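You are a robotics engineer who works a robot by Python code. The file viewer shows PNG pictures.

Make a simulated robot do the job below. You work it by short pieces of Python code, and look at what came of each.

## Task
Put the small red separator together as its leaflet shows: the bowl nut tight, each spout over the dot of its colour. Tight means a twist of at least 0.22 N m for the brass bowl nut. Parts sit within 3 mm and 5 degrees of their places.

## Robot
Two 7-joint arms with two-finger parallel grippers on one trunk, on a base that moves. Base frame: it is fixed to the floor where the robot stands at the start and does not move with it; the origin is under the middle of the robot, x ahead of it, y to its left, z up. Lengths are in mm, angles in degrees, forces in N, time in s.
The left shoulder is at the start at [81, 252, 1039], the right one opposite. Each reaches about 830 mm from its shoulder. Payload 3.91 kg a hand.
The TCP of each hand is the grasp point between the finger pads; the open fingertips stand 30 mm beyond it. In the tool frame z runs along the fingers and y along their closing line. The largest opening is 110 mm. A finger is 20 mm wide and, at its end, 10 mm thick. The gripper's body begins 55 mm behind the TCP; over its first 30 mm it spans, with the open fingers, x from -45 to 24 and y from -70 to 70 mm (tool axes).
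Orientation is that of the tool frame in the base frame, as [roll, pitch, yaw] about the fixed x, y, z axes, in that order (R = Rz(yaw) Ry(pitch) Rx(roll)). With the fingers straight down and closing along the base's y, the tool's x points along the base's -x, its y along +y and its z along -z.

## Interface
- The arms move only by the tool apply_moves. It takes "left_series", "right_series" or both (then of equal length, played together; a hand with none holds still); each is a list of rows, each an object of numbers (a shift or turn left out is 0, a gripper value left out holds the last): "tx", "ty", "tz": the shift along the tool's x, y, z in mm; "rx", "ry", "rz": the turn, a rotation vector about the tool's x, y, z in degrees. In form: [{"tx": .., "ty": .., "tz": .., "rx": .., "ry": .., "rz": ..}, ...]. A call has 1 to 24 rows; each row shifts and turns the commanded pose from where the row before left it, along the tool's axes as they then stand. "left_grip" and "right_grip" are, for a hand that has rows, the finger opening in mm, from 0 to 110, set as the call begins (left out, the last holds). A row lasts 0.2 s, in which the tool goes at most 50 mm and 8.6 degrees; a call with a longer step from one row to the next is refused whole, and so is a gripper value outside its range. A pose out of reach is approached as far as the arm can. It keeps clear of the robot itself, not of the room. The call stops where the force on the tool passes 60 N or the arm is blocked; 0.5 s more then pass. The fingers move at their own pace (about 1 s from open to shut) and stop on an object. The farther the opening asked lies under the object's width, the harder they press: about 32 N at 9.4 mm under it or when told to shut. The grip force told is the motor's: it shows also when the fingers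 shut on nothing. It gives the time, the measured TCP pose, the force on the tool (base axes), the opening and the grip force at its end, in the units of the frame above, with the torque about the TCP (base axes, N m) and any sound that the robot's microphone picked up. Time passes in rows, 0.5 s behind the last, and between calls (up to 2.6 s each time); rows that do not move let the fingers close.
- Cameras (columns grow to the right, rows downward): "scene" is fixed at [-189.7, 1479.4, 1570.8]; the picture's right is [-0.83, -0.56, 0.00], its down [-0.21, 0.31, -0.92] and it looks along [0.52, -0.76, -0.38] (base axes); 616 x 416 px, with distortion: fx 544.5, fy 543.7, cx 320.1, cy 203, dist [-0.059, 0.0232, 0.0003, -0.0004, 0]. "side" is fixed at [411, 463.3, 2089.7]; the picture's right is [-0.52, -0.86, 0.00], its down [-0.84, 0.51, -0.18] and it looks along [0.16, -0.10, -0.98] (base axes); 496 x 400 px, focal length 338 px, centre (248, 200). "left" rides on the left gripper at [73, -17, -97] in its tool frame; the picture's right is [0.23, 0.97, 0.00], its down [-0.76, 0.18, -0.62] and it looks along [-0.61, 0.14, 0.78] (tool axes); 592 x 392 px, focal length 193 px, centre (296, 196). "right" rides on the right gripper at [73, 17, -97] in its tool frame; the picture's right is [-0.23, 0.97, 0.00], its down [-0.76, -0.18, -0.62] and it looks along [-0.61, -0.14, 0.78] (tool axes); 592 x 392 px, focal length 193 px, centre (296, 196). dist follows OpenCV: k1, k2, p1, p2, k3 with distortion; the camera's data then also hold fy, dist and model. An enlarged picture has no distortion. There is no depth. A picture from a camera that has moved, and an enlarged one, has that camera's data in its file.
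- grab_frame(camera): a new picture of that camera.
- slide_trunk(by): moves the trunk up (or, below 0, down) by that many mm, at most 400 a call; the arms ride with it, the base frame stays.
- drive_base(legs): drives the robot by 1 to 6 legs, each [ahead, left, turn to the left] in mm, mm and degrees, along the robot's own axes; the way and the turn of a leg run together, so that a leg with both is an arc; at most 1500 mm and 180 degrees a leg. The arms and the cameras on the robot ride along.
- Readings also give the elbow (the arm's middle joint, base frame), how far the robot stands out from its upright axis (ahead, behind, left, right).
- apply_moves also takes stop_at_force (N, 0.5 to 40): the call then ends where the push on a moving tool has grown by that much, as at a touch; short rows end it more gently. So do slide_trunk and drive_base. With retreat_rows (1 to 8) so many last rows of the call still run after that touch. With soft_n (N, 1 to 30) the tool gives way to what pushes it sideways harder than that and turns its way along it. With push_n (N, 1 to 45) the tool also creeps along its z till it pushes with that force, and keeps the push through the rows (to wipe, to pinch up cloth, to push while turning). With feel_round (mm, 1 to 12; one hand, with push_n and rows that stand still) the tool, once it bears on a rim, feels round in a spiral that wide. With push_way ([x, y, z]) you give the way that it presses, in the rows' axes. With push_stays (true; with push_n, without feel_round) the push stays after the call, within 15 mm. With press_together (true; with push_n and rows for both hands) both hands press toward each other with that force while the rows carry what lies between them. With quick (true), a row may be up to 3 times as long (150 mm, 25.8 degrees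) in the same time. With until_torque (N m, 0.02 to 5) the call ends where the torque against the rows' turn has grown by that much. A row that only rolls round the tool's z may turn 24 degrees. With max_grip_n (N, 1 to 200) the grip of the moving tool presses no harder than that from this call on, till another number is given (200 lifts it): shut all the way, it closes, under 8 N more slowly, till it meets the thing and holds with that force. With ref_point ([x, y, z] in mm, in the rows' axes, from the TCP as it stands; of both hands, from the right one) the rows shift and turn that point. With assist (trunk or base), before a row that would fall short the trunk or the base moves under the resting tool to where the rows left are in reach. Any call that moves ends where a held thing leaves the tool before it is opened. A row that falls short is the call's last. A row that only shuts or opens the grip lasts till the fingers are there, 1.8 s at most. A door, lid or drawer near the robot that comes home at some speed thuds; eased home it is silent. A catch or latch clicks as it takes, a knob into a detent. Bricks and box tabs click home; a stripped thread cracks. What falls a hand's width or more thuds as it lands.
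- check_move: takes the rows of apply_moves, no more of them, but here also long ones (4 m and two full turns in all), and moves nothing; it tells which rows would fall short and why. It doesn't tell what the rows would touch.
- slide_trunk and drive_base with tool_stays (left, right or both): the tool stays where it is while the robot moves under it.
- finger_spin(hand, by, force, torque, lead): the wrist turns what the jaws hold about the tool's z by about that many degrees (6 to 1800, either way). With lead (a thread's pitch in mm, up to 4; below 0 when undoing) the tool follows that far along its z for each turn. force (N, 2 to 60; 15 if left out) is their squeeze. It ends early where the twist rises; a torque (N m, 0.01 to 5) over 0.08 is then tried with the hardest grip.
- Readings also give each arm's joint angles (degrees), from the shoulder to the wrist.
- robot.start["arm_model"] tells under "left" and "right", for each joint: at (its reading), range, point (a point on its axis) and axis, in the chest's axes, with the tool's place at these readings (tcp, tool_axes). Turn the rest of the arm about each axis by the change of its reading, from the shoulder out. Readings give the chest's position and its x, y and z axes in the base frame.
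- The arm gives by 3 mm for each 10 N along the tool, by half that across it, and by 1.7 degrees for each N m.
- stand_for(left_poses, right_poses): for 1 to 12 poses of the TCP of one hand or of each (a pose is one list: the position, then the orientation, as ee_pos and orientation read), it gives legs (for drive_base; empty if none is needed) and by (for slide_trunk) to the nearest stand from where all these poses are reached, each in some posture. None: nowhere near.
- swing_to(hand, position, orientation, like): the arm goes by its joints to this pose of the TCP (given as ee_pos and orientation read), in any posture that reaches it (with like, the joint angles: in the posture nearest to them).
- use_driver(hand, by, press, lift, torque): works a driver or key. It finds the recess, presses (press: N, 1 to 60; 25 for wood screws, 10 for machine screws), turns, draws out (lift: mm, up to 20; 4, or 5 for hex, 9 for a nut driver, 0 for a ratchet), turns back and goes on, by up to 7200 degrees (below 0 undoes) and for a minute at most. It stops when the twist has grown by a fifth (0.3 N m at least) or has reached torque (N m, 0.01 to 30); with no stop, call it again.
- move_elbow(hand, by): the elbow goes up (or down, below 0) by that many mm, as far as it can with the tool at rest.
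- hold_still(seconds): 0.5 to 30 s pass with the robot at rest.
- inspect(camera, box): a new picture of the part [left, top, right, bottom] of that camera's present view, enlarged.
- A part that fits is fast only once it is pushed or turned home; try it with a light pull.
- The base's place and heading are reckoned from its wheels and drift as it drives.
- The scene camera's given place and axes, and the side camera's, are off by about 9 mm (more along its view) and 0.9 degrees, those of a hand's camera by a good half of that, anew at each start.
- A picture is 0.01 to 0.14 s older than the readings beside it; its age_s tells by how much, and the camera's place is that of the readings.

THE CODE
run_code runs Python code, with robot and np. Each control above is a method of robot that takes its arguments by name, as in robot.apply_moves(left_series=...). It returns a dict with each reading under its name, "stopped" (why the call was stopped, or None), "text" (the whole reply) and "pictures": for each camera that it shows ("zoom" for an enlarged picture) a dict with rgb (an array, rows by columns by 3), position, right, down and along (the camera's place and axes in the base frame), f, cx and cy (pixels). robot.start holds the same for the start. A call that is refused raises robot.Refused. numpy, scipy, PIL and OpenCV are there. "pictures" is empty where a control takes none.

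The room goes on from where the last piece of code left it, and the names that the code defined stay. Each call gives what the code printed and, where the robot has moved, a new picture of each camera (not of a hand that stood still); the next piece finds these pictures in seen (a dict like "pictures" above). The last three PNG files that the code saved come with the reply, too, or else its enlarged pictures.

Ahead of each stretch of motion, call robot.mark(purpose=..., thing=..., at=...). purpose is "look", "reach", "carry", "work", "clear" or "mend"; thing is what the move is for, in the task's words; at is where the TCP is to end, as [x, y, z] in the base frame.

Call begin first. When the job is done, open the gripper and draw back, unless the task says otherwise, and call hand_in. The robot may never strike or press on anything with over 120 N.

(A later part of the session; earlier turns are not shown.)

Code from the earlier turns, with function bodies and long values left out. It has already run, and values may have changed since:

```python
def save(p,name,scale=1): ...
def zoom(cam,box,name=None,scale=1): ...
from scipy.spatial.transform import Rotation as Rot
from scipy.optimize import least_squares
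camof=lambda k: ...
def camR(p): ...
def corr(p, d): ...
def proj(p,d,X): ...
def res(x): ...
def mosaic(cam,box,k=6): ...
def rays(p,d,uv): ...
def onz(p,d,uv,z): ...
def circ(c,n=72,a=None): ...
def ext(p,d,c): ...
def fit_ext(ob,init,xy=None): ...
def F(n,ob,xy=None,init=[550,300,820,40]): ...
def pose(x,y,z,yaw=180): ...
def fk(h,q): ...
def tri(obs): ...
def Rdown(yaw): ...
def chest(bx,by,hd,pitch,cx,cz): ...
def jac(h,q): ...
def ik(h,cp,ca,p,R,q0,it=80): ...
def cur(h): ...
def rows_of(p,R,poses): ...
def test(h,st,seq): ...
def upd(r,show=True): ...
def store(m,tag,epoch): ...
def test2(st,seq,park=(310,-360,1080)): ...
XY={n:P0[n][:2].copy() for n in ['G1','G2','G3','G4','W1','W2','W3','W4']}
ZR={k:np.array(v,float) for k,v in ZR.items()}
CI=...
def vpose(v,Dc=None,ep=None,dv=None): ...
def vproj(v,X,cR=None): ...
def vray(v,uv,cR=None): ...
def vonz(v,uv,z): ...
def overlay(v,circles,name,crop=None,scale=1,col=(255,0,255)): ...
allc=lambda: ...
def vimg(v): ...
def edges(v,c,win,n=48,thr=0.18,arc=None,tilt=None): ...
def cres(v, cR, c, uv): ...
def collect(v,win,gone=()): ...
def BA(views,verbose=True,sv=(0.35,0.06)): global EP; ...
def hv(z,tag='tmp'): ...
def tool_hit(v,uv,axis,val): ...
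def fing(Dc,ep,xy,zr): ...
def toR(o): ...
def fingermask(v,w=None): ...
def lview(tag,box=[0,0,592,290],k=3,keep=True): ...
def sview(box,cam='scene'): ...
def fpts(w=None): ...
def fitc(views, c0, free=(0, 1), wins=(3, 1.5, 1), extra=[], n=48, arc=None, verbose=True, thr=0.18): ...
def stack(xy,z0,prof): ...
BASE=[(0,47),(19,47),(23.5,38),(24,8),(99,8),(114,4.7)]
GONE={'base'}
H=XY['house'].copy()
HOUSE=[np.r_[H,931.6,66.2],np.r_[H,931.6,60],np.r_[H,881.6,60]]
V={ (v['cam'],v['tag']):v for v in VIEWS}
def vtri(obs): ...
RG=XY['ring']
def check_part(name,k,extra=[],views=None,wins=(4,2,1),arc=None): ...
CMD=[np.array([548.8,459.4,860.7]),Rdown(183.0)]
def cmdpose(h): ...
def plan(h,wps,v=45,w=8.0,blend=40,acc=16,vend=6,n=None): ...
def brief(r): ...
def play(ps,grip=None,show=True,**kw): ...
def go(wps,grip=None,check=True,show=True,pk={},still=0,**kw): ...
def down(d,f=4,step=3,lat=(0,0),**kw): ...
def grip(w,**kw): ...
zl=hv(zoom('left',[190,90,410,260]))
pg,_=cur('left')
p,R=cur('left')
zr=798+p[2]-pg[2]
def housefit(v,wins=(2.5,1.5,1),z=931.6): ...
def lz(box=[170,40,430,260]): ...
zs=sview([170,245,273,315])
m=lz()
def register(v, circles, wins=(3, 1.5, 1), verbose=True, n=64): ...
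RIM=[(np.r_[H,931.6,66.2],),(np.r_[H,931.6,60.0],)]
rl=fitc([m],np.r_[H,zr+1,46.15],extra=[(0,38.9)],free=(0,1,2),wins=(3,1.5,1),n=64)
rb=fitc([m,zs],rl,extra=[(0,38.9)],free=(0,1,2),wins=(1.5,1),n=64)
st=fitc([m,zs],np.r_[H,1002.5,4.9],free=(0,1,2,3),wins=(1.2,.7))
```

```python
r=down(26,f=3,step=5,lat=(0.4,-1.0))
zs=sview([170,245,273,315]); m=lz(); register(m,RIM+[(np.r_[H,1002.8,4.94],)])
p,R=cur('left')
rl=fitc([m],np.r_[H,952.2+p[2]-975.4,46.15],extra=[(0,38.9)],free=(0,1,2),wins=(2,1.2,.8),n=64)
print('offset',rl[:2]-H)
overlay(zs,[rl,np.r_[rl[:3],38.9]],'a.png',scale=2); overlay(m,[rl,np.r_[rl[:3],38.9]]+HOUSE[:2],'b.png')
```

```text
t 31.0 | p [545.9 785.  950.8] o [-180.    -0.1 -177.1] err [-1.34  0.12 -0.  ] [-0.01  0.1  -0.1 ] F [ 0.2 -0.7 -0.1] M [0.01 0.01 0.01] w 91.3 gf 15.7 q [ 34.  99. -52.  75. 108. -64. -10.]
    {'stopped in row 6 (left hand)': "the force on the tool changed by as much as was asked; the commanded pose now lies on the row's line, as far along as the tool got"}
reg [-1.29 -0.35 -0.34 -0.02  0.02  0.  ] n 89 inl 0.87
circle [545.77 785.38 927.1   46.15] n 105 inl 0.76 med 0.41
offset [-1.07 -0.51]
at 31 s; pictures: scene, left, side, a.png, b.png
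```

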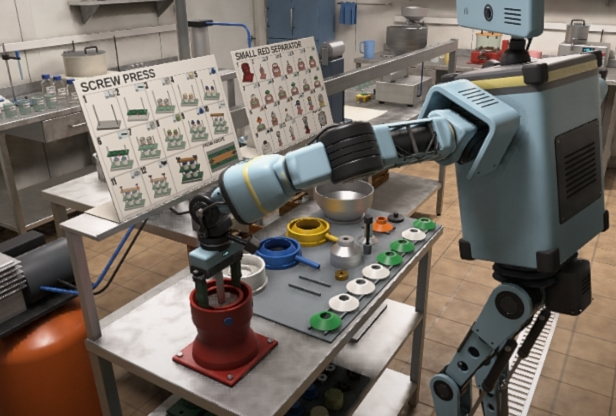

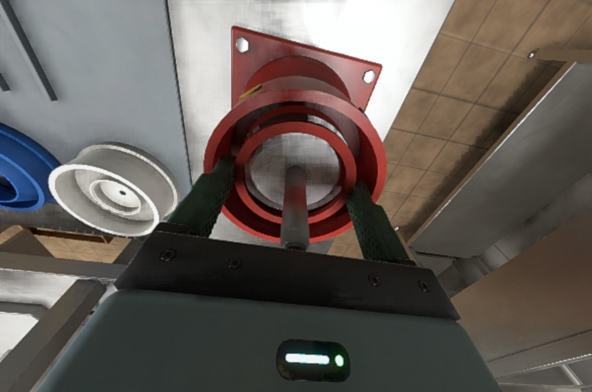

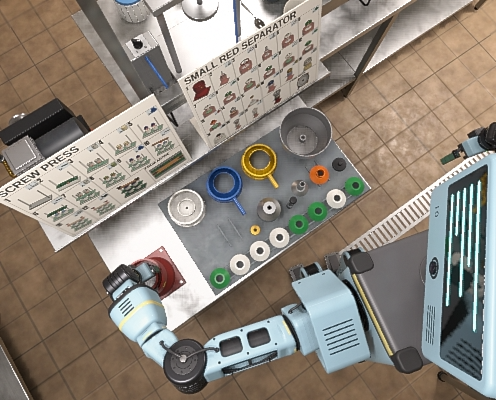

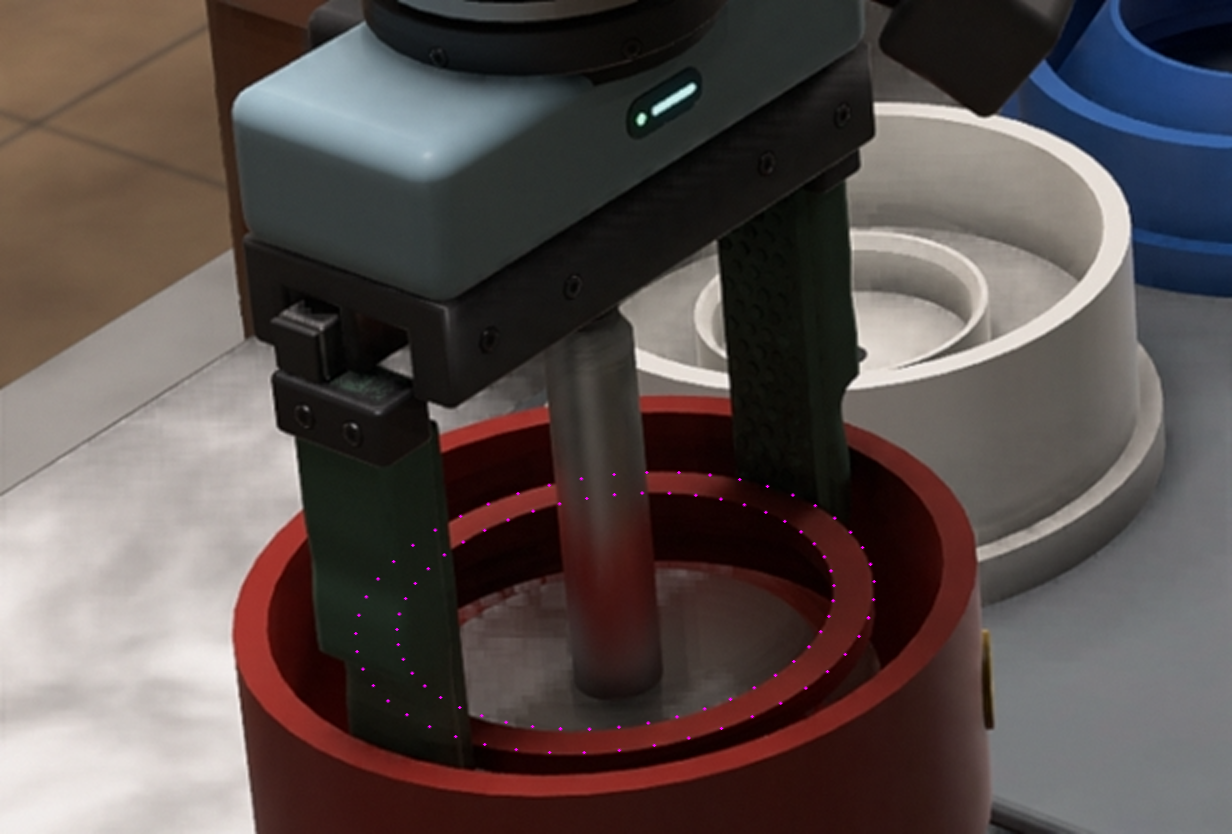

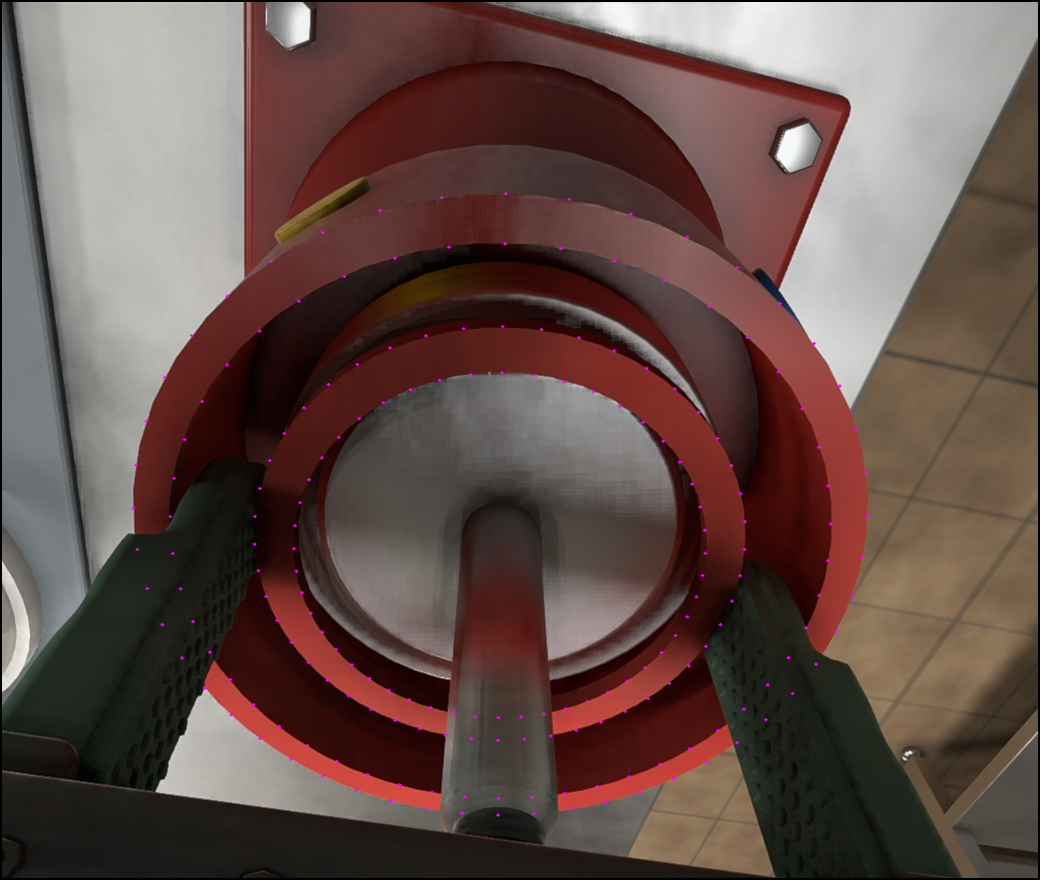

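```python
p,R=cmdpose('left')
r=play([(p+[1.0,0.4,0.2],R)])
m=lz(); register(m,RIM)
rl=fitc([m],rl,extra=[(0,38.9)],free=(0,1,2),wins=(2,1.2,.8),n=64)
print('offset',rl[:2]-H)
```

```text
t 31.6 | p [548.  784.8 951.5] o [-180.    -0.1 -177.1] err [-0.24 -0.48  0.5 ] [-0.01  0.1  -0.1 ] F [ 0.   0.4 -0.3] M [0.04 0.   0.02] w 91.3 gf 15.2 q [ 34.  99. -51.  75. 107. -64. -10.]
reg [-0.96  0.53 -0.99 -0.03  0.08  0.  ] n 90 inl 0.86
circle [546.7  786.06 927.12  46.15] n 102 inl 0.78 med 0.46
offset [-0.14  0.18]
at 32 s; pictures: scene, side, 222_zoom.png, 223_zoom.png, 224_zoom.png
```

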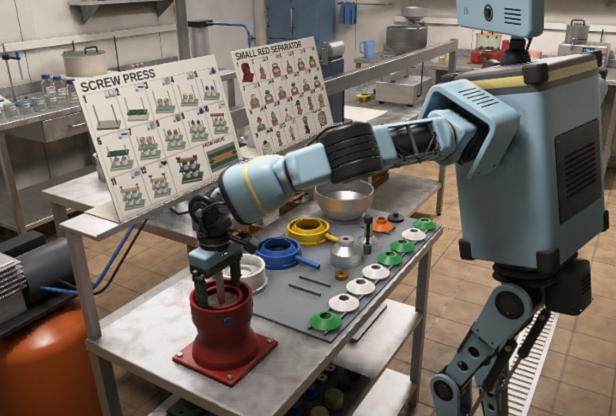

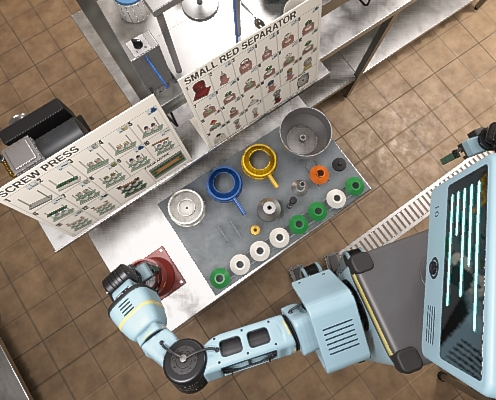

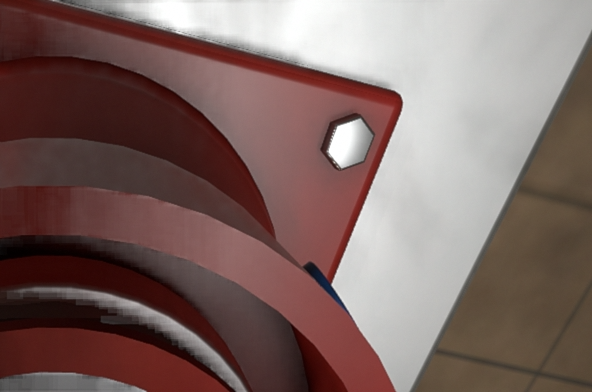

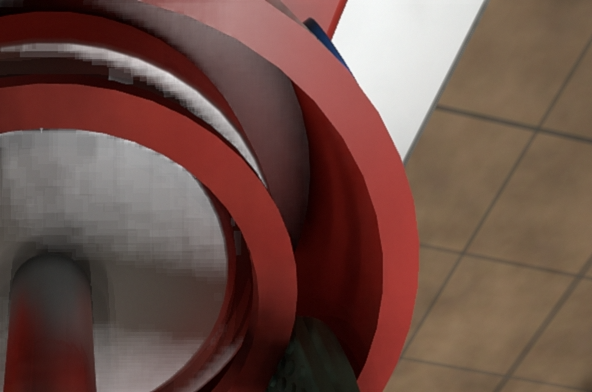

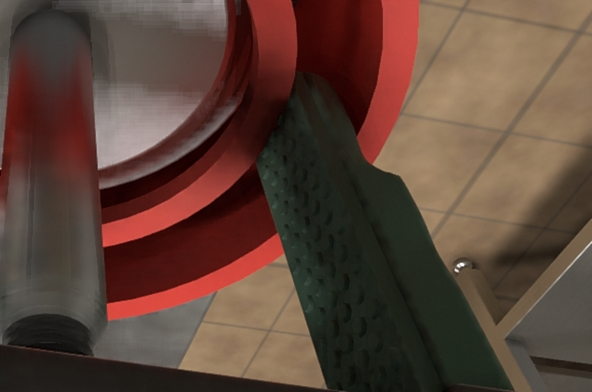

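```python
robot.mark(purpose='clear',thing='red sealing ring',at=[H[0],H[1],951])
r=grip(95.5)
m=lz(); register(m,RIM)
rl=fitc([m],np.r_[H,912,46.15],extra=[(0,38.9)],free=(0,1,2),wins=(2,1.2,.8),n=64)
zs=sview([170,245,273,315])
overlay(zs,[rl,np.r_[rl[:3],38.9]],'a.png',scale=2); overlay(m,[rl,np.r_[rl[:3],38.9]]+HOUSE[:2],'b.png')
```

```text
t 32.2 | p [548.1 784.9 951.5] o [-179.9   -0.1 -177.1] err [-0.14 -0.38  0.5 ] [-0.11  0.09 -0.1 ] F [-0.6 -1.1  0.8] M [ 0.   -0.02  0.03] w 95.1 gf 0.1 q [ 34.  98. -51.  75. 107. -64. -10.]
    {'left_mean force': [-0.14, -0.21, 0.46]}
reg [-0.72  0.75 -1.02 -0.04  0.07 -0.  ] n 93 inl 0.85
circle [546.8  786.28 912.7   46.15] n 109 inl 0.82 med 0.20
at 32 s; pictures: scene, left, side, a.png, b.png
```

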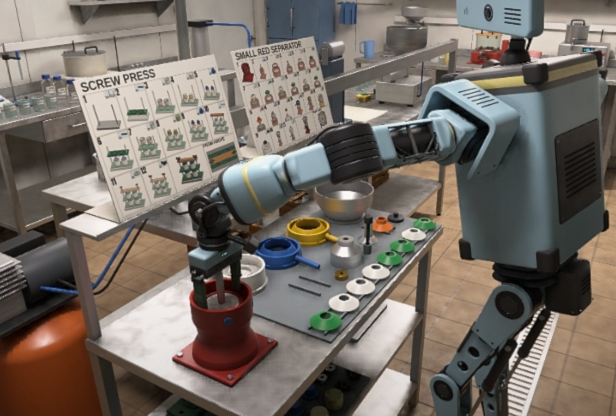

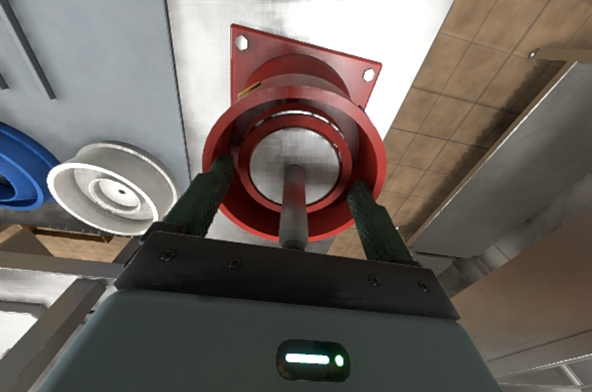

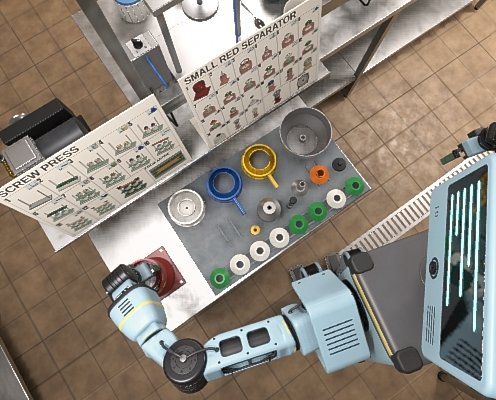

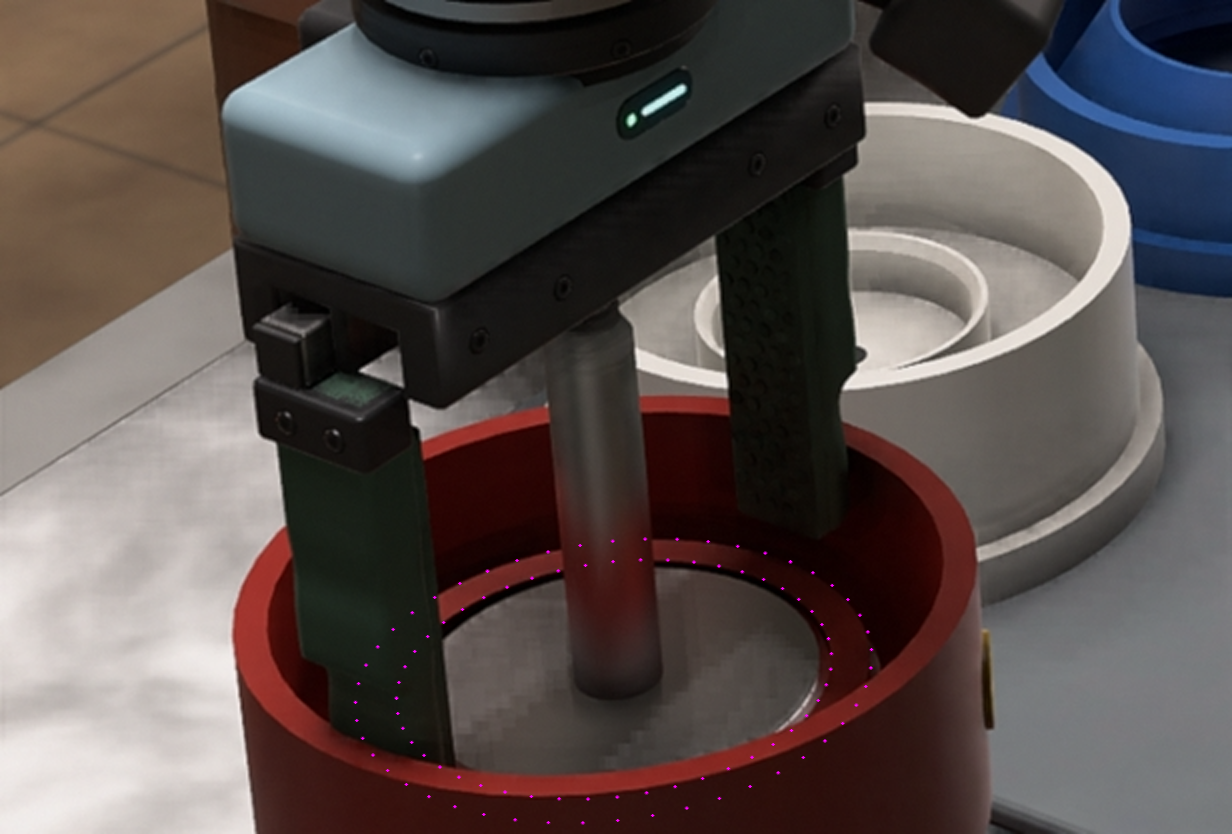

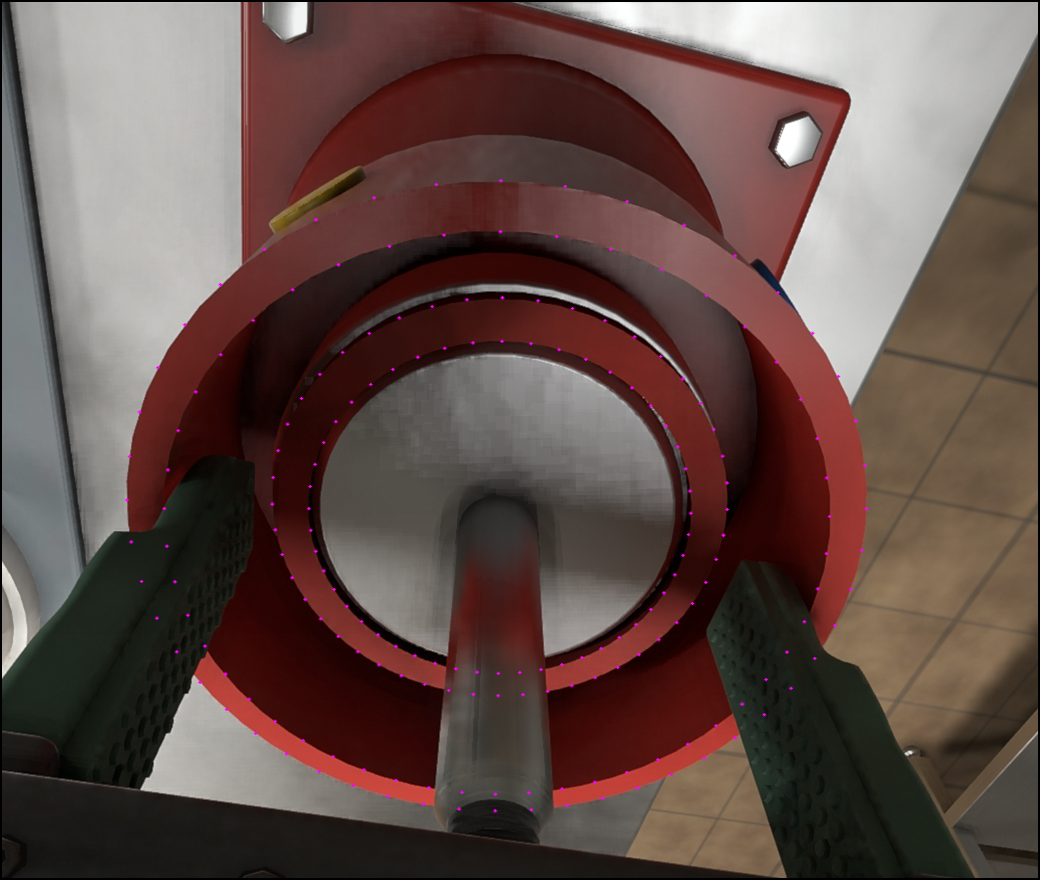

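```python
GONE|={'ring'}
V0=V['left','drv']
plug=vtri([(V['scene','start'],(1250,277)),(V['side','start'],(1101,629)),(V0,(569,376))]); print('plug top',plug); XY['plug']=plug[:2]
DI=XY['dist']
robot.mark(purpose='clear',thing='red sealing ring',at=[H[0],H[1],1045])
p,R=cmdpose('left')
robot.mark(purpose='reach',thing='distributor',at=[DI[0],DI[1],852])
r=go([((p[0],p[1],1052),183,22),((550,660,1045),175,60),((DI[0],DI[1]+10,1000),140,70),((DI[0],DI[1],900),140)],pk=dict(v=48))
def tray_view(tag,box=[60,0,592,260],skip=()):
    m=lview(tag,box,3,keep=False); m['gone']=tuple(GONE)
    return m
m=tray_view('overdist')
c=check_part('dist','di_top',[(0,8.4)],[m],wins=(2.5,1.2,.8))
overlay(m,[np.r_[XY[n],ZR[k]] for n,k in CI if n not in GONE],'a.png')
```

```text
plug top [519.17 208.75 905.5 ]
t 36.6 | p [560.  135.6 901.5] o [-179.9    0.1  140.3] err [0.79 0.79 1.5 ] [-0.14 -0.01  0.3 ] F [-0.1 -0.6  1.6] M [0. 0. 0.] w 95.1 gf 0.1 q [ 73.  27. -78. 102.  64. -93.  44.]
circle [559.79 134.41 850.42  11.28] n 89 inl 0.82 med 0.76
dist shift [ 0.59 -0.4 ]
at 37 s; pictures: scene, left, side, a.png
```

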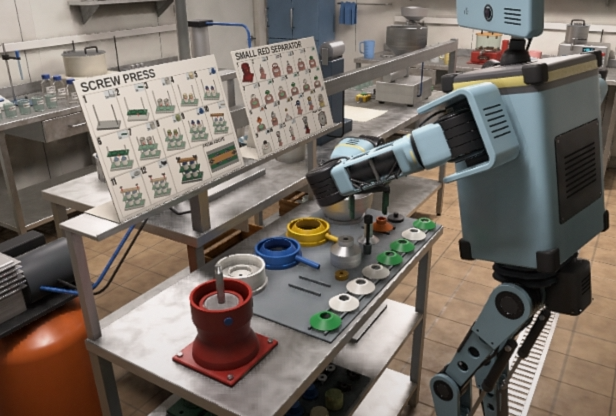

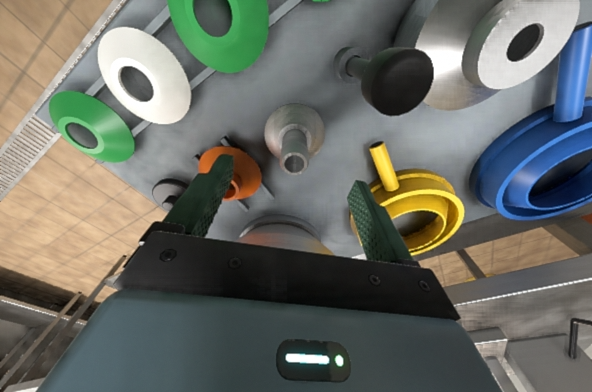

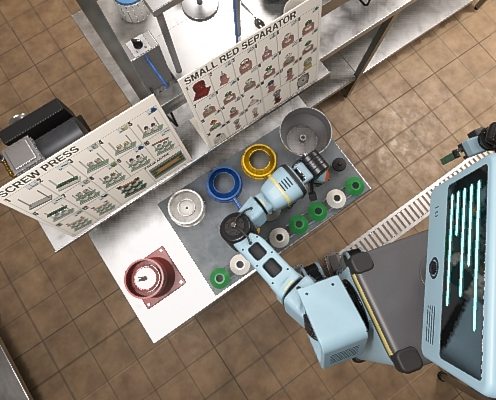

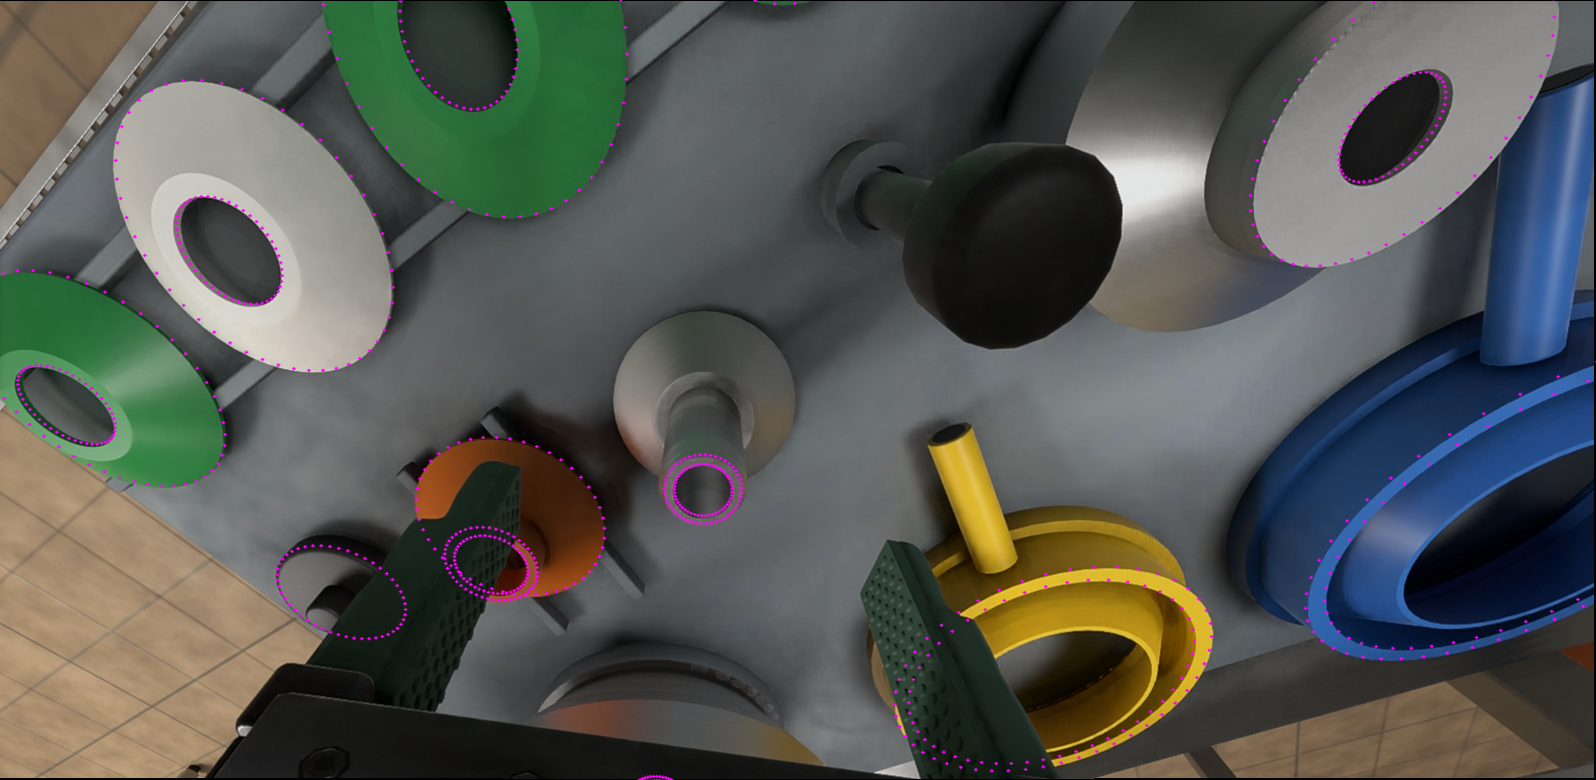

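```python
r=go([((DI[0],DI[1]-0.7,852),140)],grip=45,pk=dict(v=20))
zl=hv(zoom('left',[200,90,400,260])); c=fitc([zl],np.r_[DI,850.4,11.6],extra=[(0,8.4)],free=(0,1,2),wins=(2,1,.7)); print(c[:2]-cur('left')[0][:2])
assert np.linalg.norm(c[:2]-DI)<3
r=grip(0,max_grip_n=25)
pg,_=cur('left')
robot.mark(purpose='carry',thing='distributor',at=[H[0],H[1],980])
r=go([((DI[0]+8,DI[1],1000),140,50),((556,600,1090),140,80),((H[0],H[1],1092),140,15),((H[0],H[1],1079),140)],pk=dict(v=48))
p,R=cur('left'); dz=p[2]-pg[2]
DIST=[(0,34),(15,16),(15,11.6),(65.8,11.6),(65.8,8.4)]
zs=sview([165,215,268,315]); m=lz([170,20,430,260])
overlay(zs,stack(H,784.6+dz,DIST),'a.png',scale=2); overlay(m,stack(H,784.6+dz,DIST)+HOUSE[:2],'b.png')
```

```text
t 37.9 | p [560.8 133.2 852.7] o [-179.9   -0.2  139.8] err [ 1.59 -0.91  0.7 ] [ 0.05  0.22 -0.2 ] F [ 0.  -0.2 -0.6] M [-0.01 -0.05  0.01] w 71.5 gf 0.1 q [ 70.  26. -82.  97.  60. -87.  41.]
circle [558.49 135.07 854.05  11.6 ] n 81 inl 0.63 med 0.35
[-2.31  1.87]
t 39.7 | p [560.9 133.1 852.4] o [-179.9   -0.2  139.9] err [ 1.69 -1.01  0.4 ] [ 0.05  0.22 -0.1 ] F [ 0.5 -0.3 -0.2] M [-0.01 -0.02  0.  ] w 25.1 gf 25.5 q [ 70.  26. -82.  97.  60. -87.  42.]
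    {'left_mean force': [-0.13, -0.27, -0.12]}
t 44.2 | p [ 547.1  785.5 1078. ] o [-179.9   -0.2  139.9] err [ 0.26 -0.38 -1.  ] [ 0.05  0.22 -0.1 ] F [ 0.  -0.9 -1. ] M [ 0.    0.   -0.02] w 25.1 gf 24.8 q [ 74. 100. -63.  78.  95. -90. -50.]
at 44 s; pictures: scene, left, side, a.png, b.png
```

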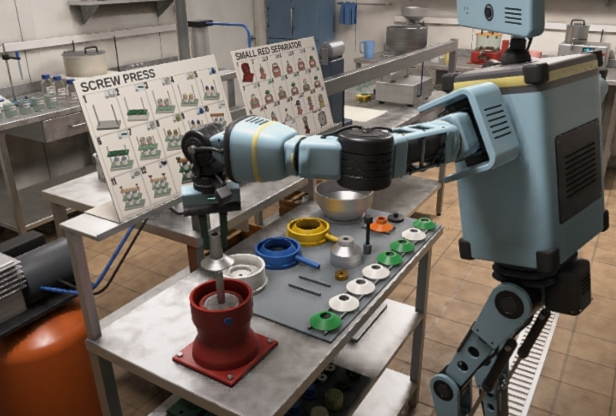

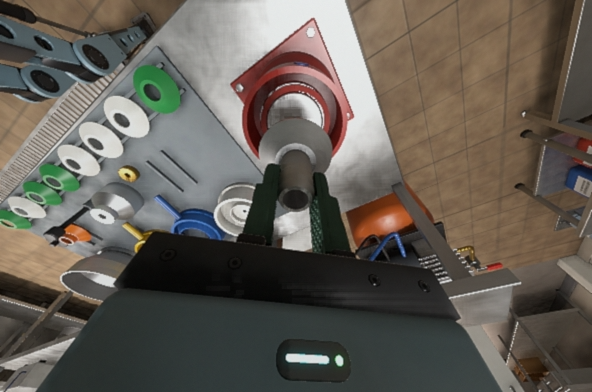

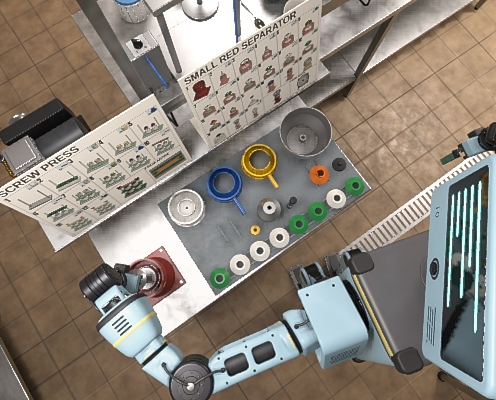

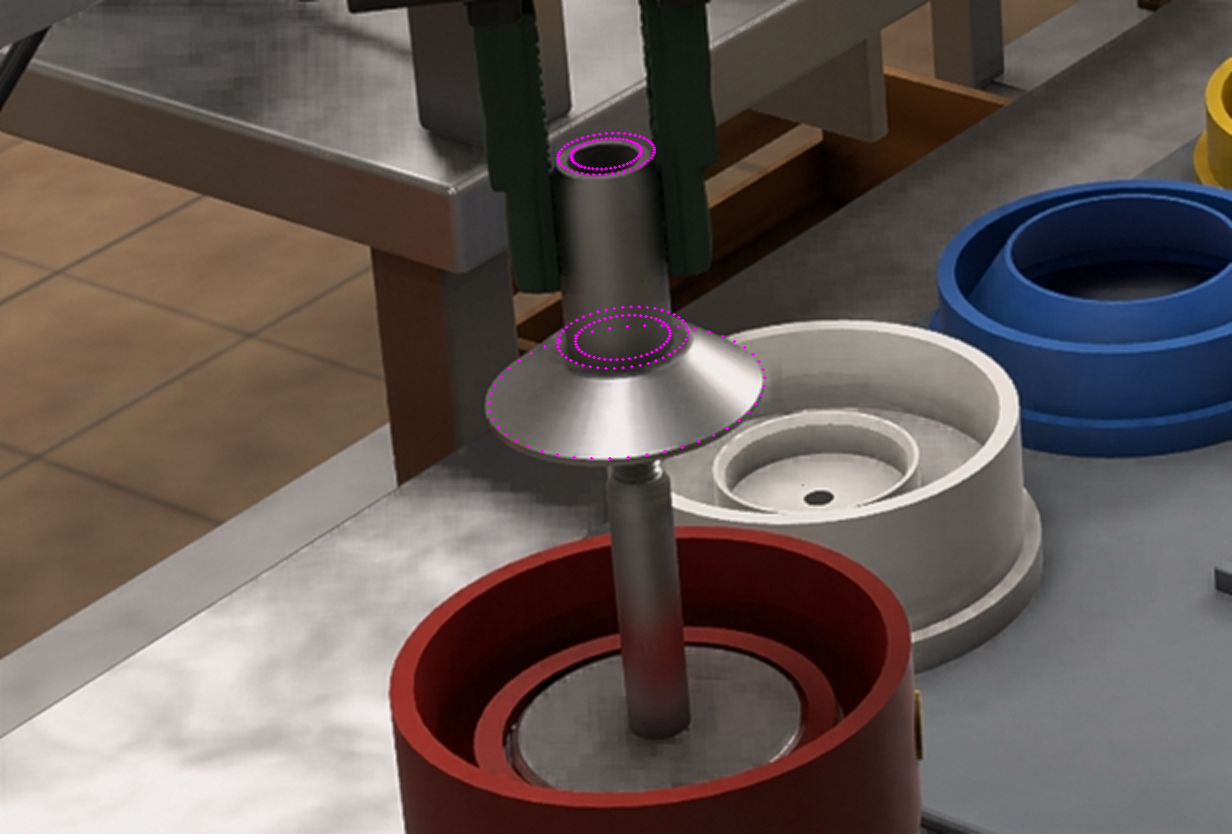

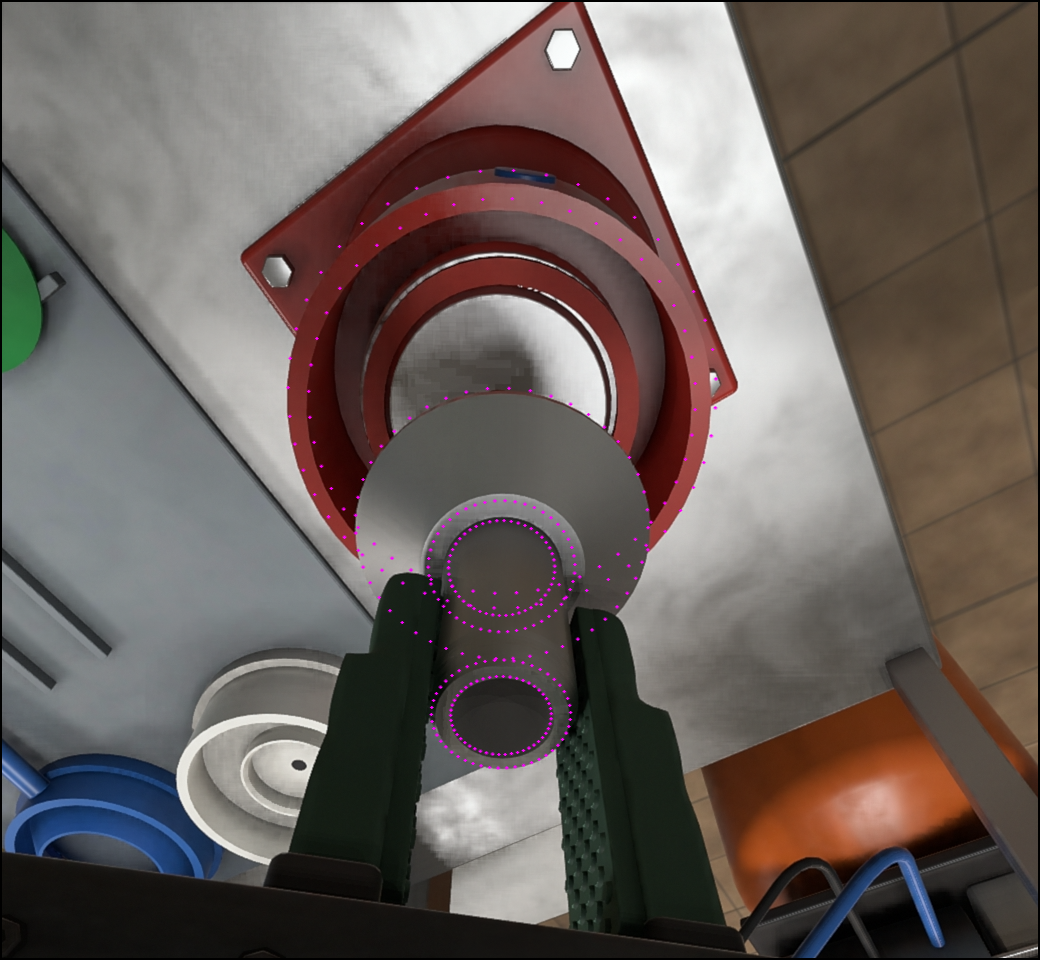

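```python
RING=[(np.r_[H,912.7,46.15],),(np.r_[H,912.7,38.9],)]
register(m,RIM,wins=(5,2.5,1.2,1))
# rim of the distributor on the tray, for its true size
d0=fitc([V['scene','start'],V['side','start'],V['left','drv'],V['left','up']],np.r_[DI,786,34],free=(0,1,2,3),wins=(1.5,1))
a=fitc([m],np.r_[H,d0[2]+dz,d0[3]],free=(0,1),wins=(4,2,1),n=64)
b=fitc([m,zs],a,free=(0,1,2),wins=(2,1),n=64)
t=fitc([m,zs],np.r_[b[:2],b[2]+64.5,8.6],free=(0,1,2,3),wins=(1.5,1,.7),n=48)
print('bottom',b[:2]-H,'top',t[:2]-H)
overlay(zs,[b,t],'a.png',scale=2); overlay(m,[b,t]+HOUSE[:2],'b.png')
```

```text
reg [-1.91  2.13  0.34  0.01  0.03  0.  ] n 90 inl 0.98
circle [559.34 134.68 785.97  33.93] n 161 inl 0.76 med 0.28
circle [ 545.29  788.16 1011.57   33.93] n 38 inl 0.63 med 0.64
circle [ 545.35  788.23 1011.65   33.93] n 88 inl 0.81 med 0.38
circle [ 546.33  787.52 1075.33    8.7 ] n 87 inl 1.00 med 0.25
bottom [-1.49  2.34] top [-0.51  1.64]
at 44 s; pictures: a.png, b.png
```

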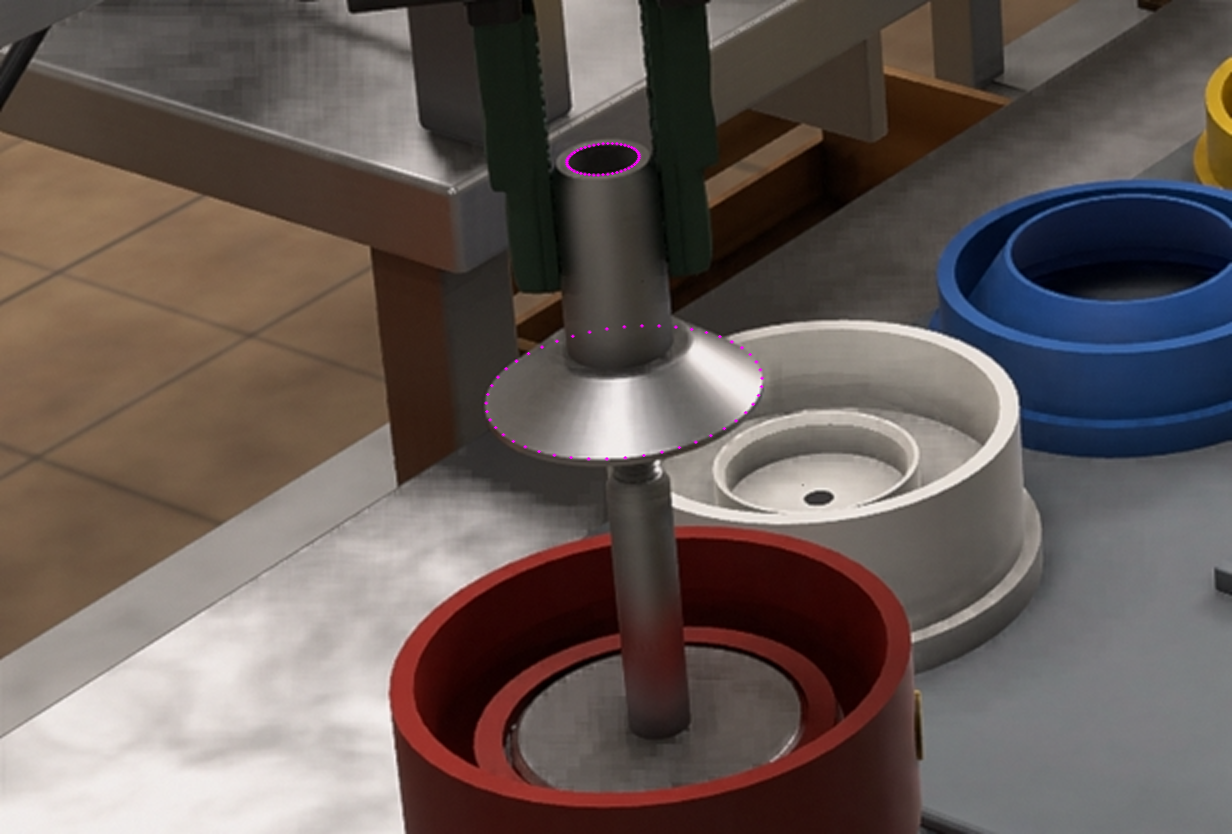

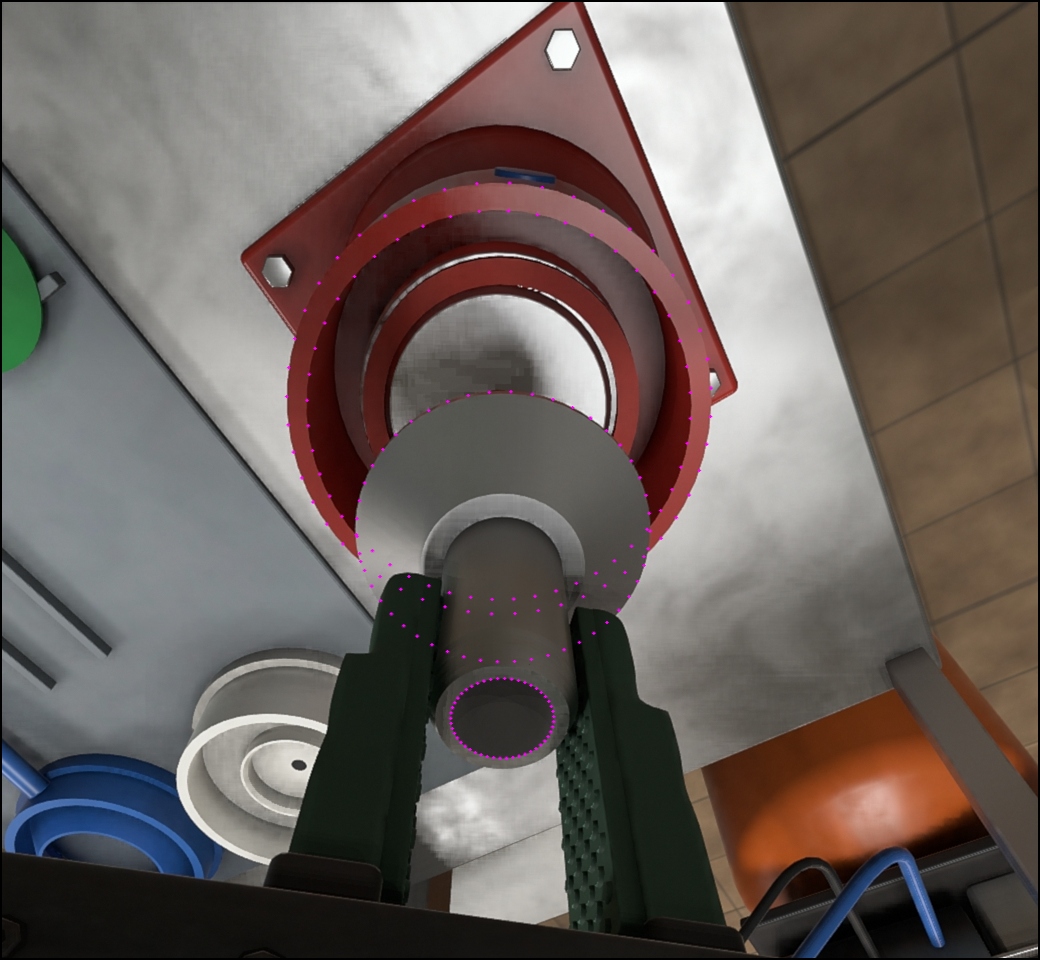

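```python
p,R=cmdpose('left')
r=play([(p+[0.7,-1.2,-2],R),(p+[1.1,-2.0,-5],R)]+[(p+[1.1,-2.0,-5-5*i],R) for i in range(1,19)]+[(p+[1.1,-2.0,-95-2*i],R) for i in range(1,4)],stop_at_force=5)
p,R=cur('left'); dz=p[2]-pg[2]; print('bottom z',784.6+dz)
zs=sview([170,245,273,315]); m=lz(); register(m,RIM)
overlay(zs,stack(H,912,DIST),'a.png',scale=2); overlay(m,stack(H,912,DIST)+HOUSE[:2],'b.png')
```

```text
t 49.5 | p [548.4 783.9 981. ] o [-180.    -0.2  139.9] err [ 0.46  0.02 -0.  ] [ 0.13  0.15 -0.1 ] F [ 1.1  0.  -1.3] M [ 0.   -0.02  0.02] w 25.0 gf 25.0 q [ 68.  98. -74.  76.  99. -73. -51.]
    {'stopped in row 23 (left hand)': "the force on the tool changed by as much as was asked; the commanded pose now lies on the row's line, as far along as the tool got"}
bottom z 913.2
reg [-0.92  1.88  0.2   0.01  0.01 -0.  ] n 104 inl 0.91
at 50 s; pictures: scene, left, side, a.png, b.png
```

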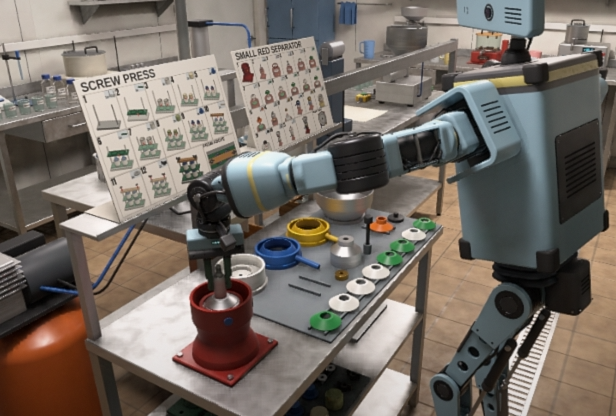

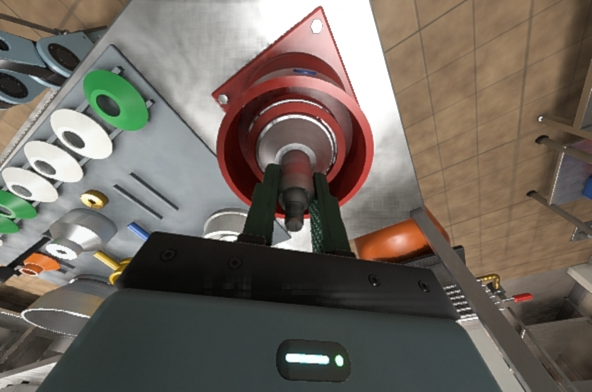

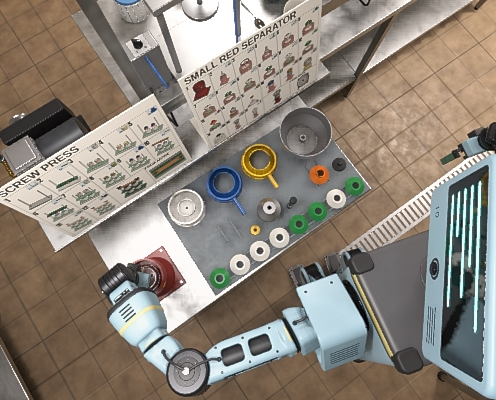

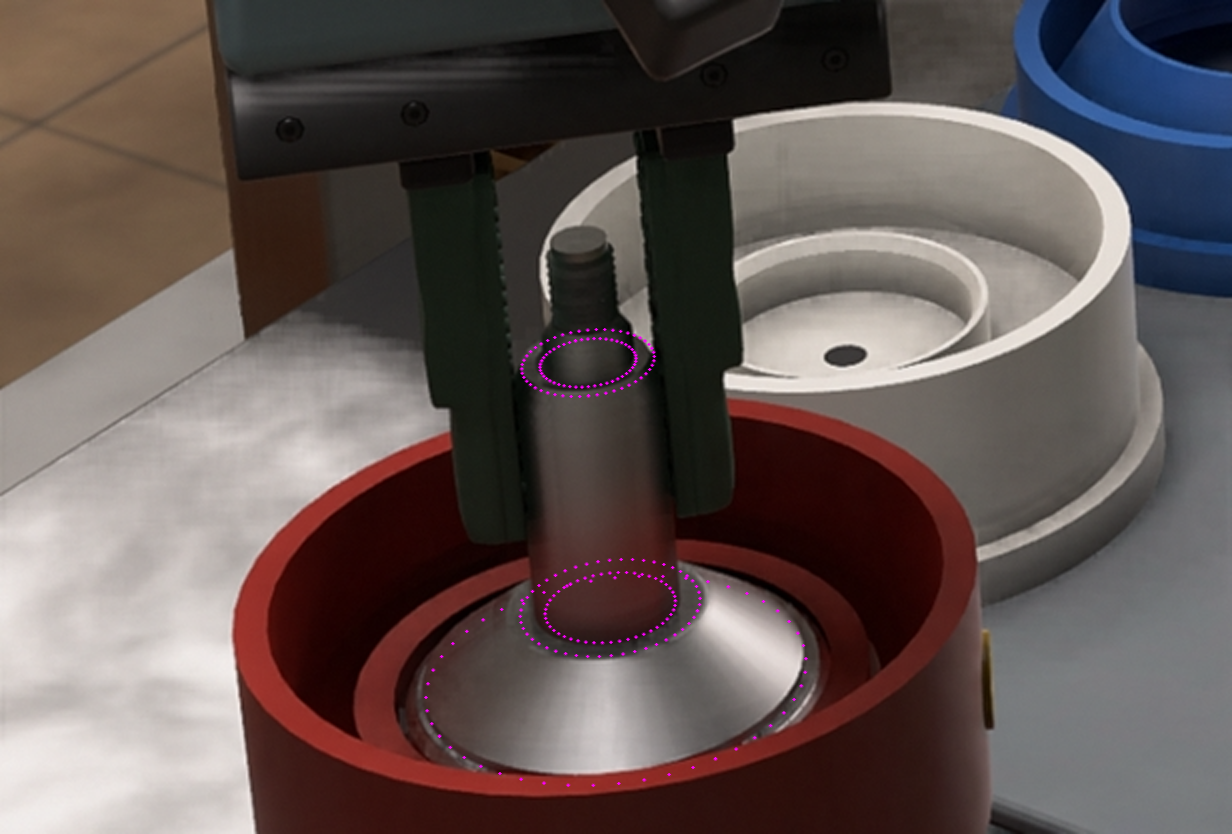

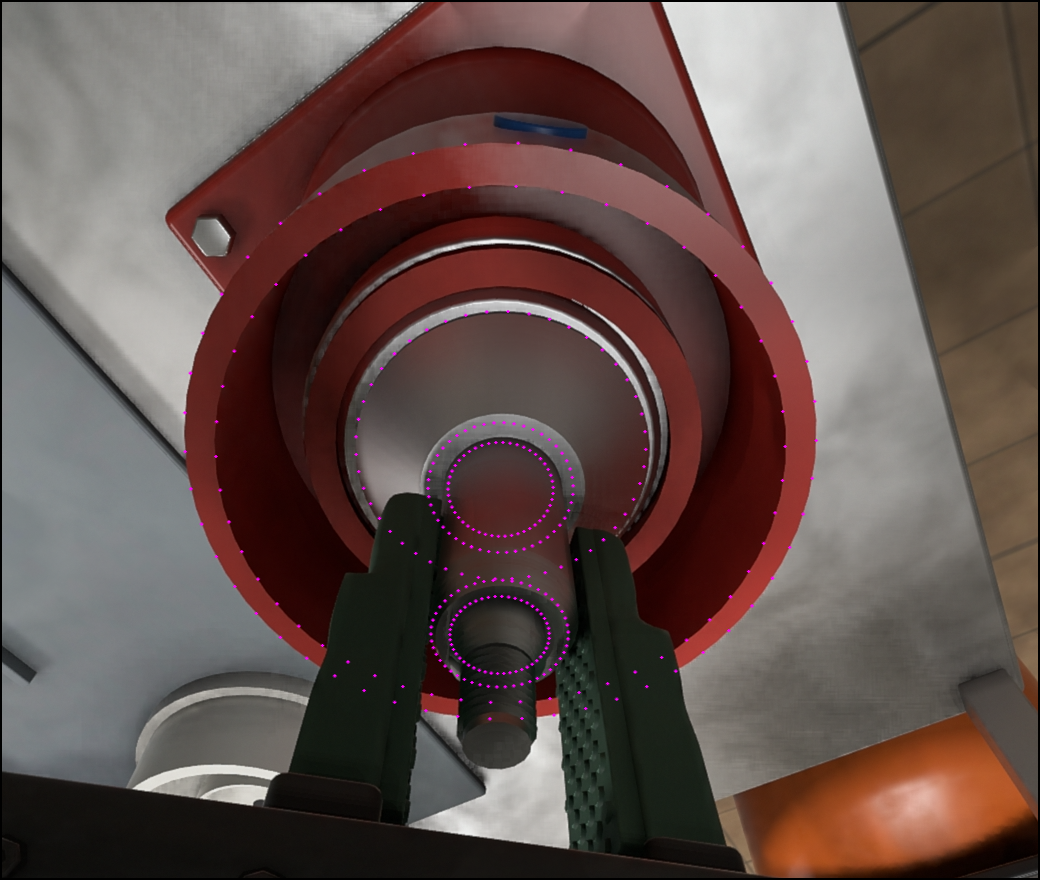

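```python
GONE|={'dist'}
robot.mark(purpose='clear',thing='distributor',at=[H[0],H[1],1050])
r=grip(36,max_grip_n=200)
YD=120
CAL=[]
def tray_reg(tag,skip):
    m=lview(tag,[60,0,592,260],3,keep=False); m['gone']=tuple(GONE); return m
def disc_fit(name,m,z=None):
    c=fitc([m],np.r_[XY[name],ZR['d_rim']],extra=[(15.1,13.5)],free=(0,1,2),wins=(4,2,1),n=48); print(name,'shift',c[:3]-np.r_[XY[name],ZR['d_rim'][0]]); return c
def to_disc(name,thing,yaw=YD):
    p,R=cmdpose('left'); d=XY[name]
    robot.mark(purpose='reach',thing=thing,at=[d[0],d[1],821])
    u=(d-H)/np.linalg.norm(d-H); L=np.linalg.norm(d-H)
    mid=H+u*min(130,L*.5)
    wps=[((p[0],p[1],1055),None,22),((*mid,1040),yaw,60)]
    if d[1]<350: wps+=[((d[0]+12,d[1]+25,985),yaw,70)]
    else: wps+=[((*(d-u*12),915),yaw,40)]
    wps+=[((d[0],d[1],862),yaw)]
    r=go(wps,grip=90,pk=dict(v=48))
    m=tray_reg('over'+name,name); c=disc_fit(name,m); CAL.append(m)
    return m,c
m,c=to_disc('W1','white disc')
overlay(m,[np.r_[XY[n],ZR[k]] for n,k in CI if n not in GONE],'a.png')
zs=sview([170,245,273,315]); overlay(zs,stack(H,912.6,DIST),'b.png',scale=2)
```

```text
t 50.1 | p [548.4 784.  981. ] o [-180.    -0.2  139.9] err [ 0.46  0.12 -0.  ] [ 0.13  0.15 -0.1 ] F [-1.  -0.4  0.3] M [-0.01  0.02 -0.03] w 35.7 gf 0.1 q [ 68.  98. -74.  77.  99. -73. -51.]
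    {'left_mean force': [0.41, -0.05, 0.2]}
t 53.2 | p [425.7 489.9 861.7] o [-179.6   -0.2  120.2] err [ 2.08  1.2  -0.3 ] [-0.03  0.45  0.2 ] F [0.6 0.1 0.9] M [-0.02  0.    0.02] w 90.0 gf 0.0 q [ 55.  93. -88. 133.  58. -58.   1.]
circle [424.62 488.05 795.47  38.17] n 93 inl 0.89 med 0.36
W1 shift [ 0.99 -0.65  0.82]
at 53 s; pictures: scene, left, side, a.png, b.png
```

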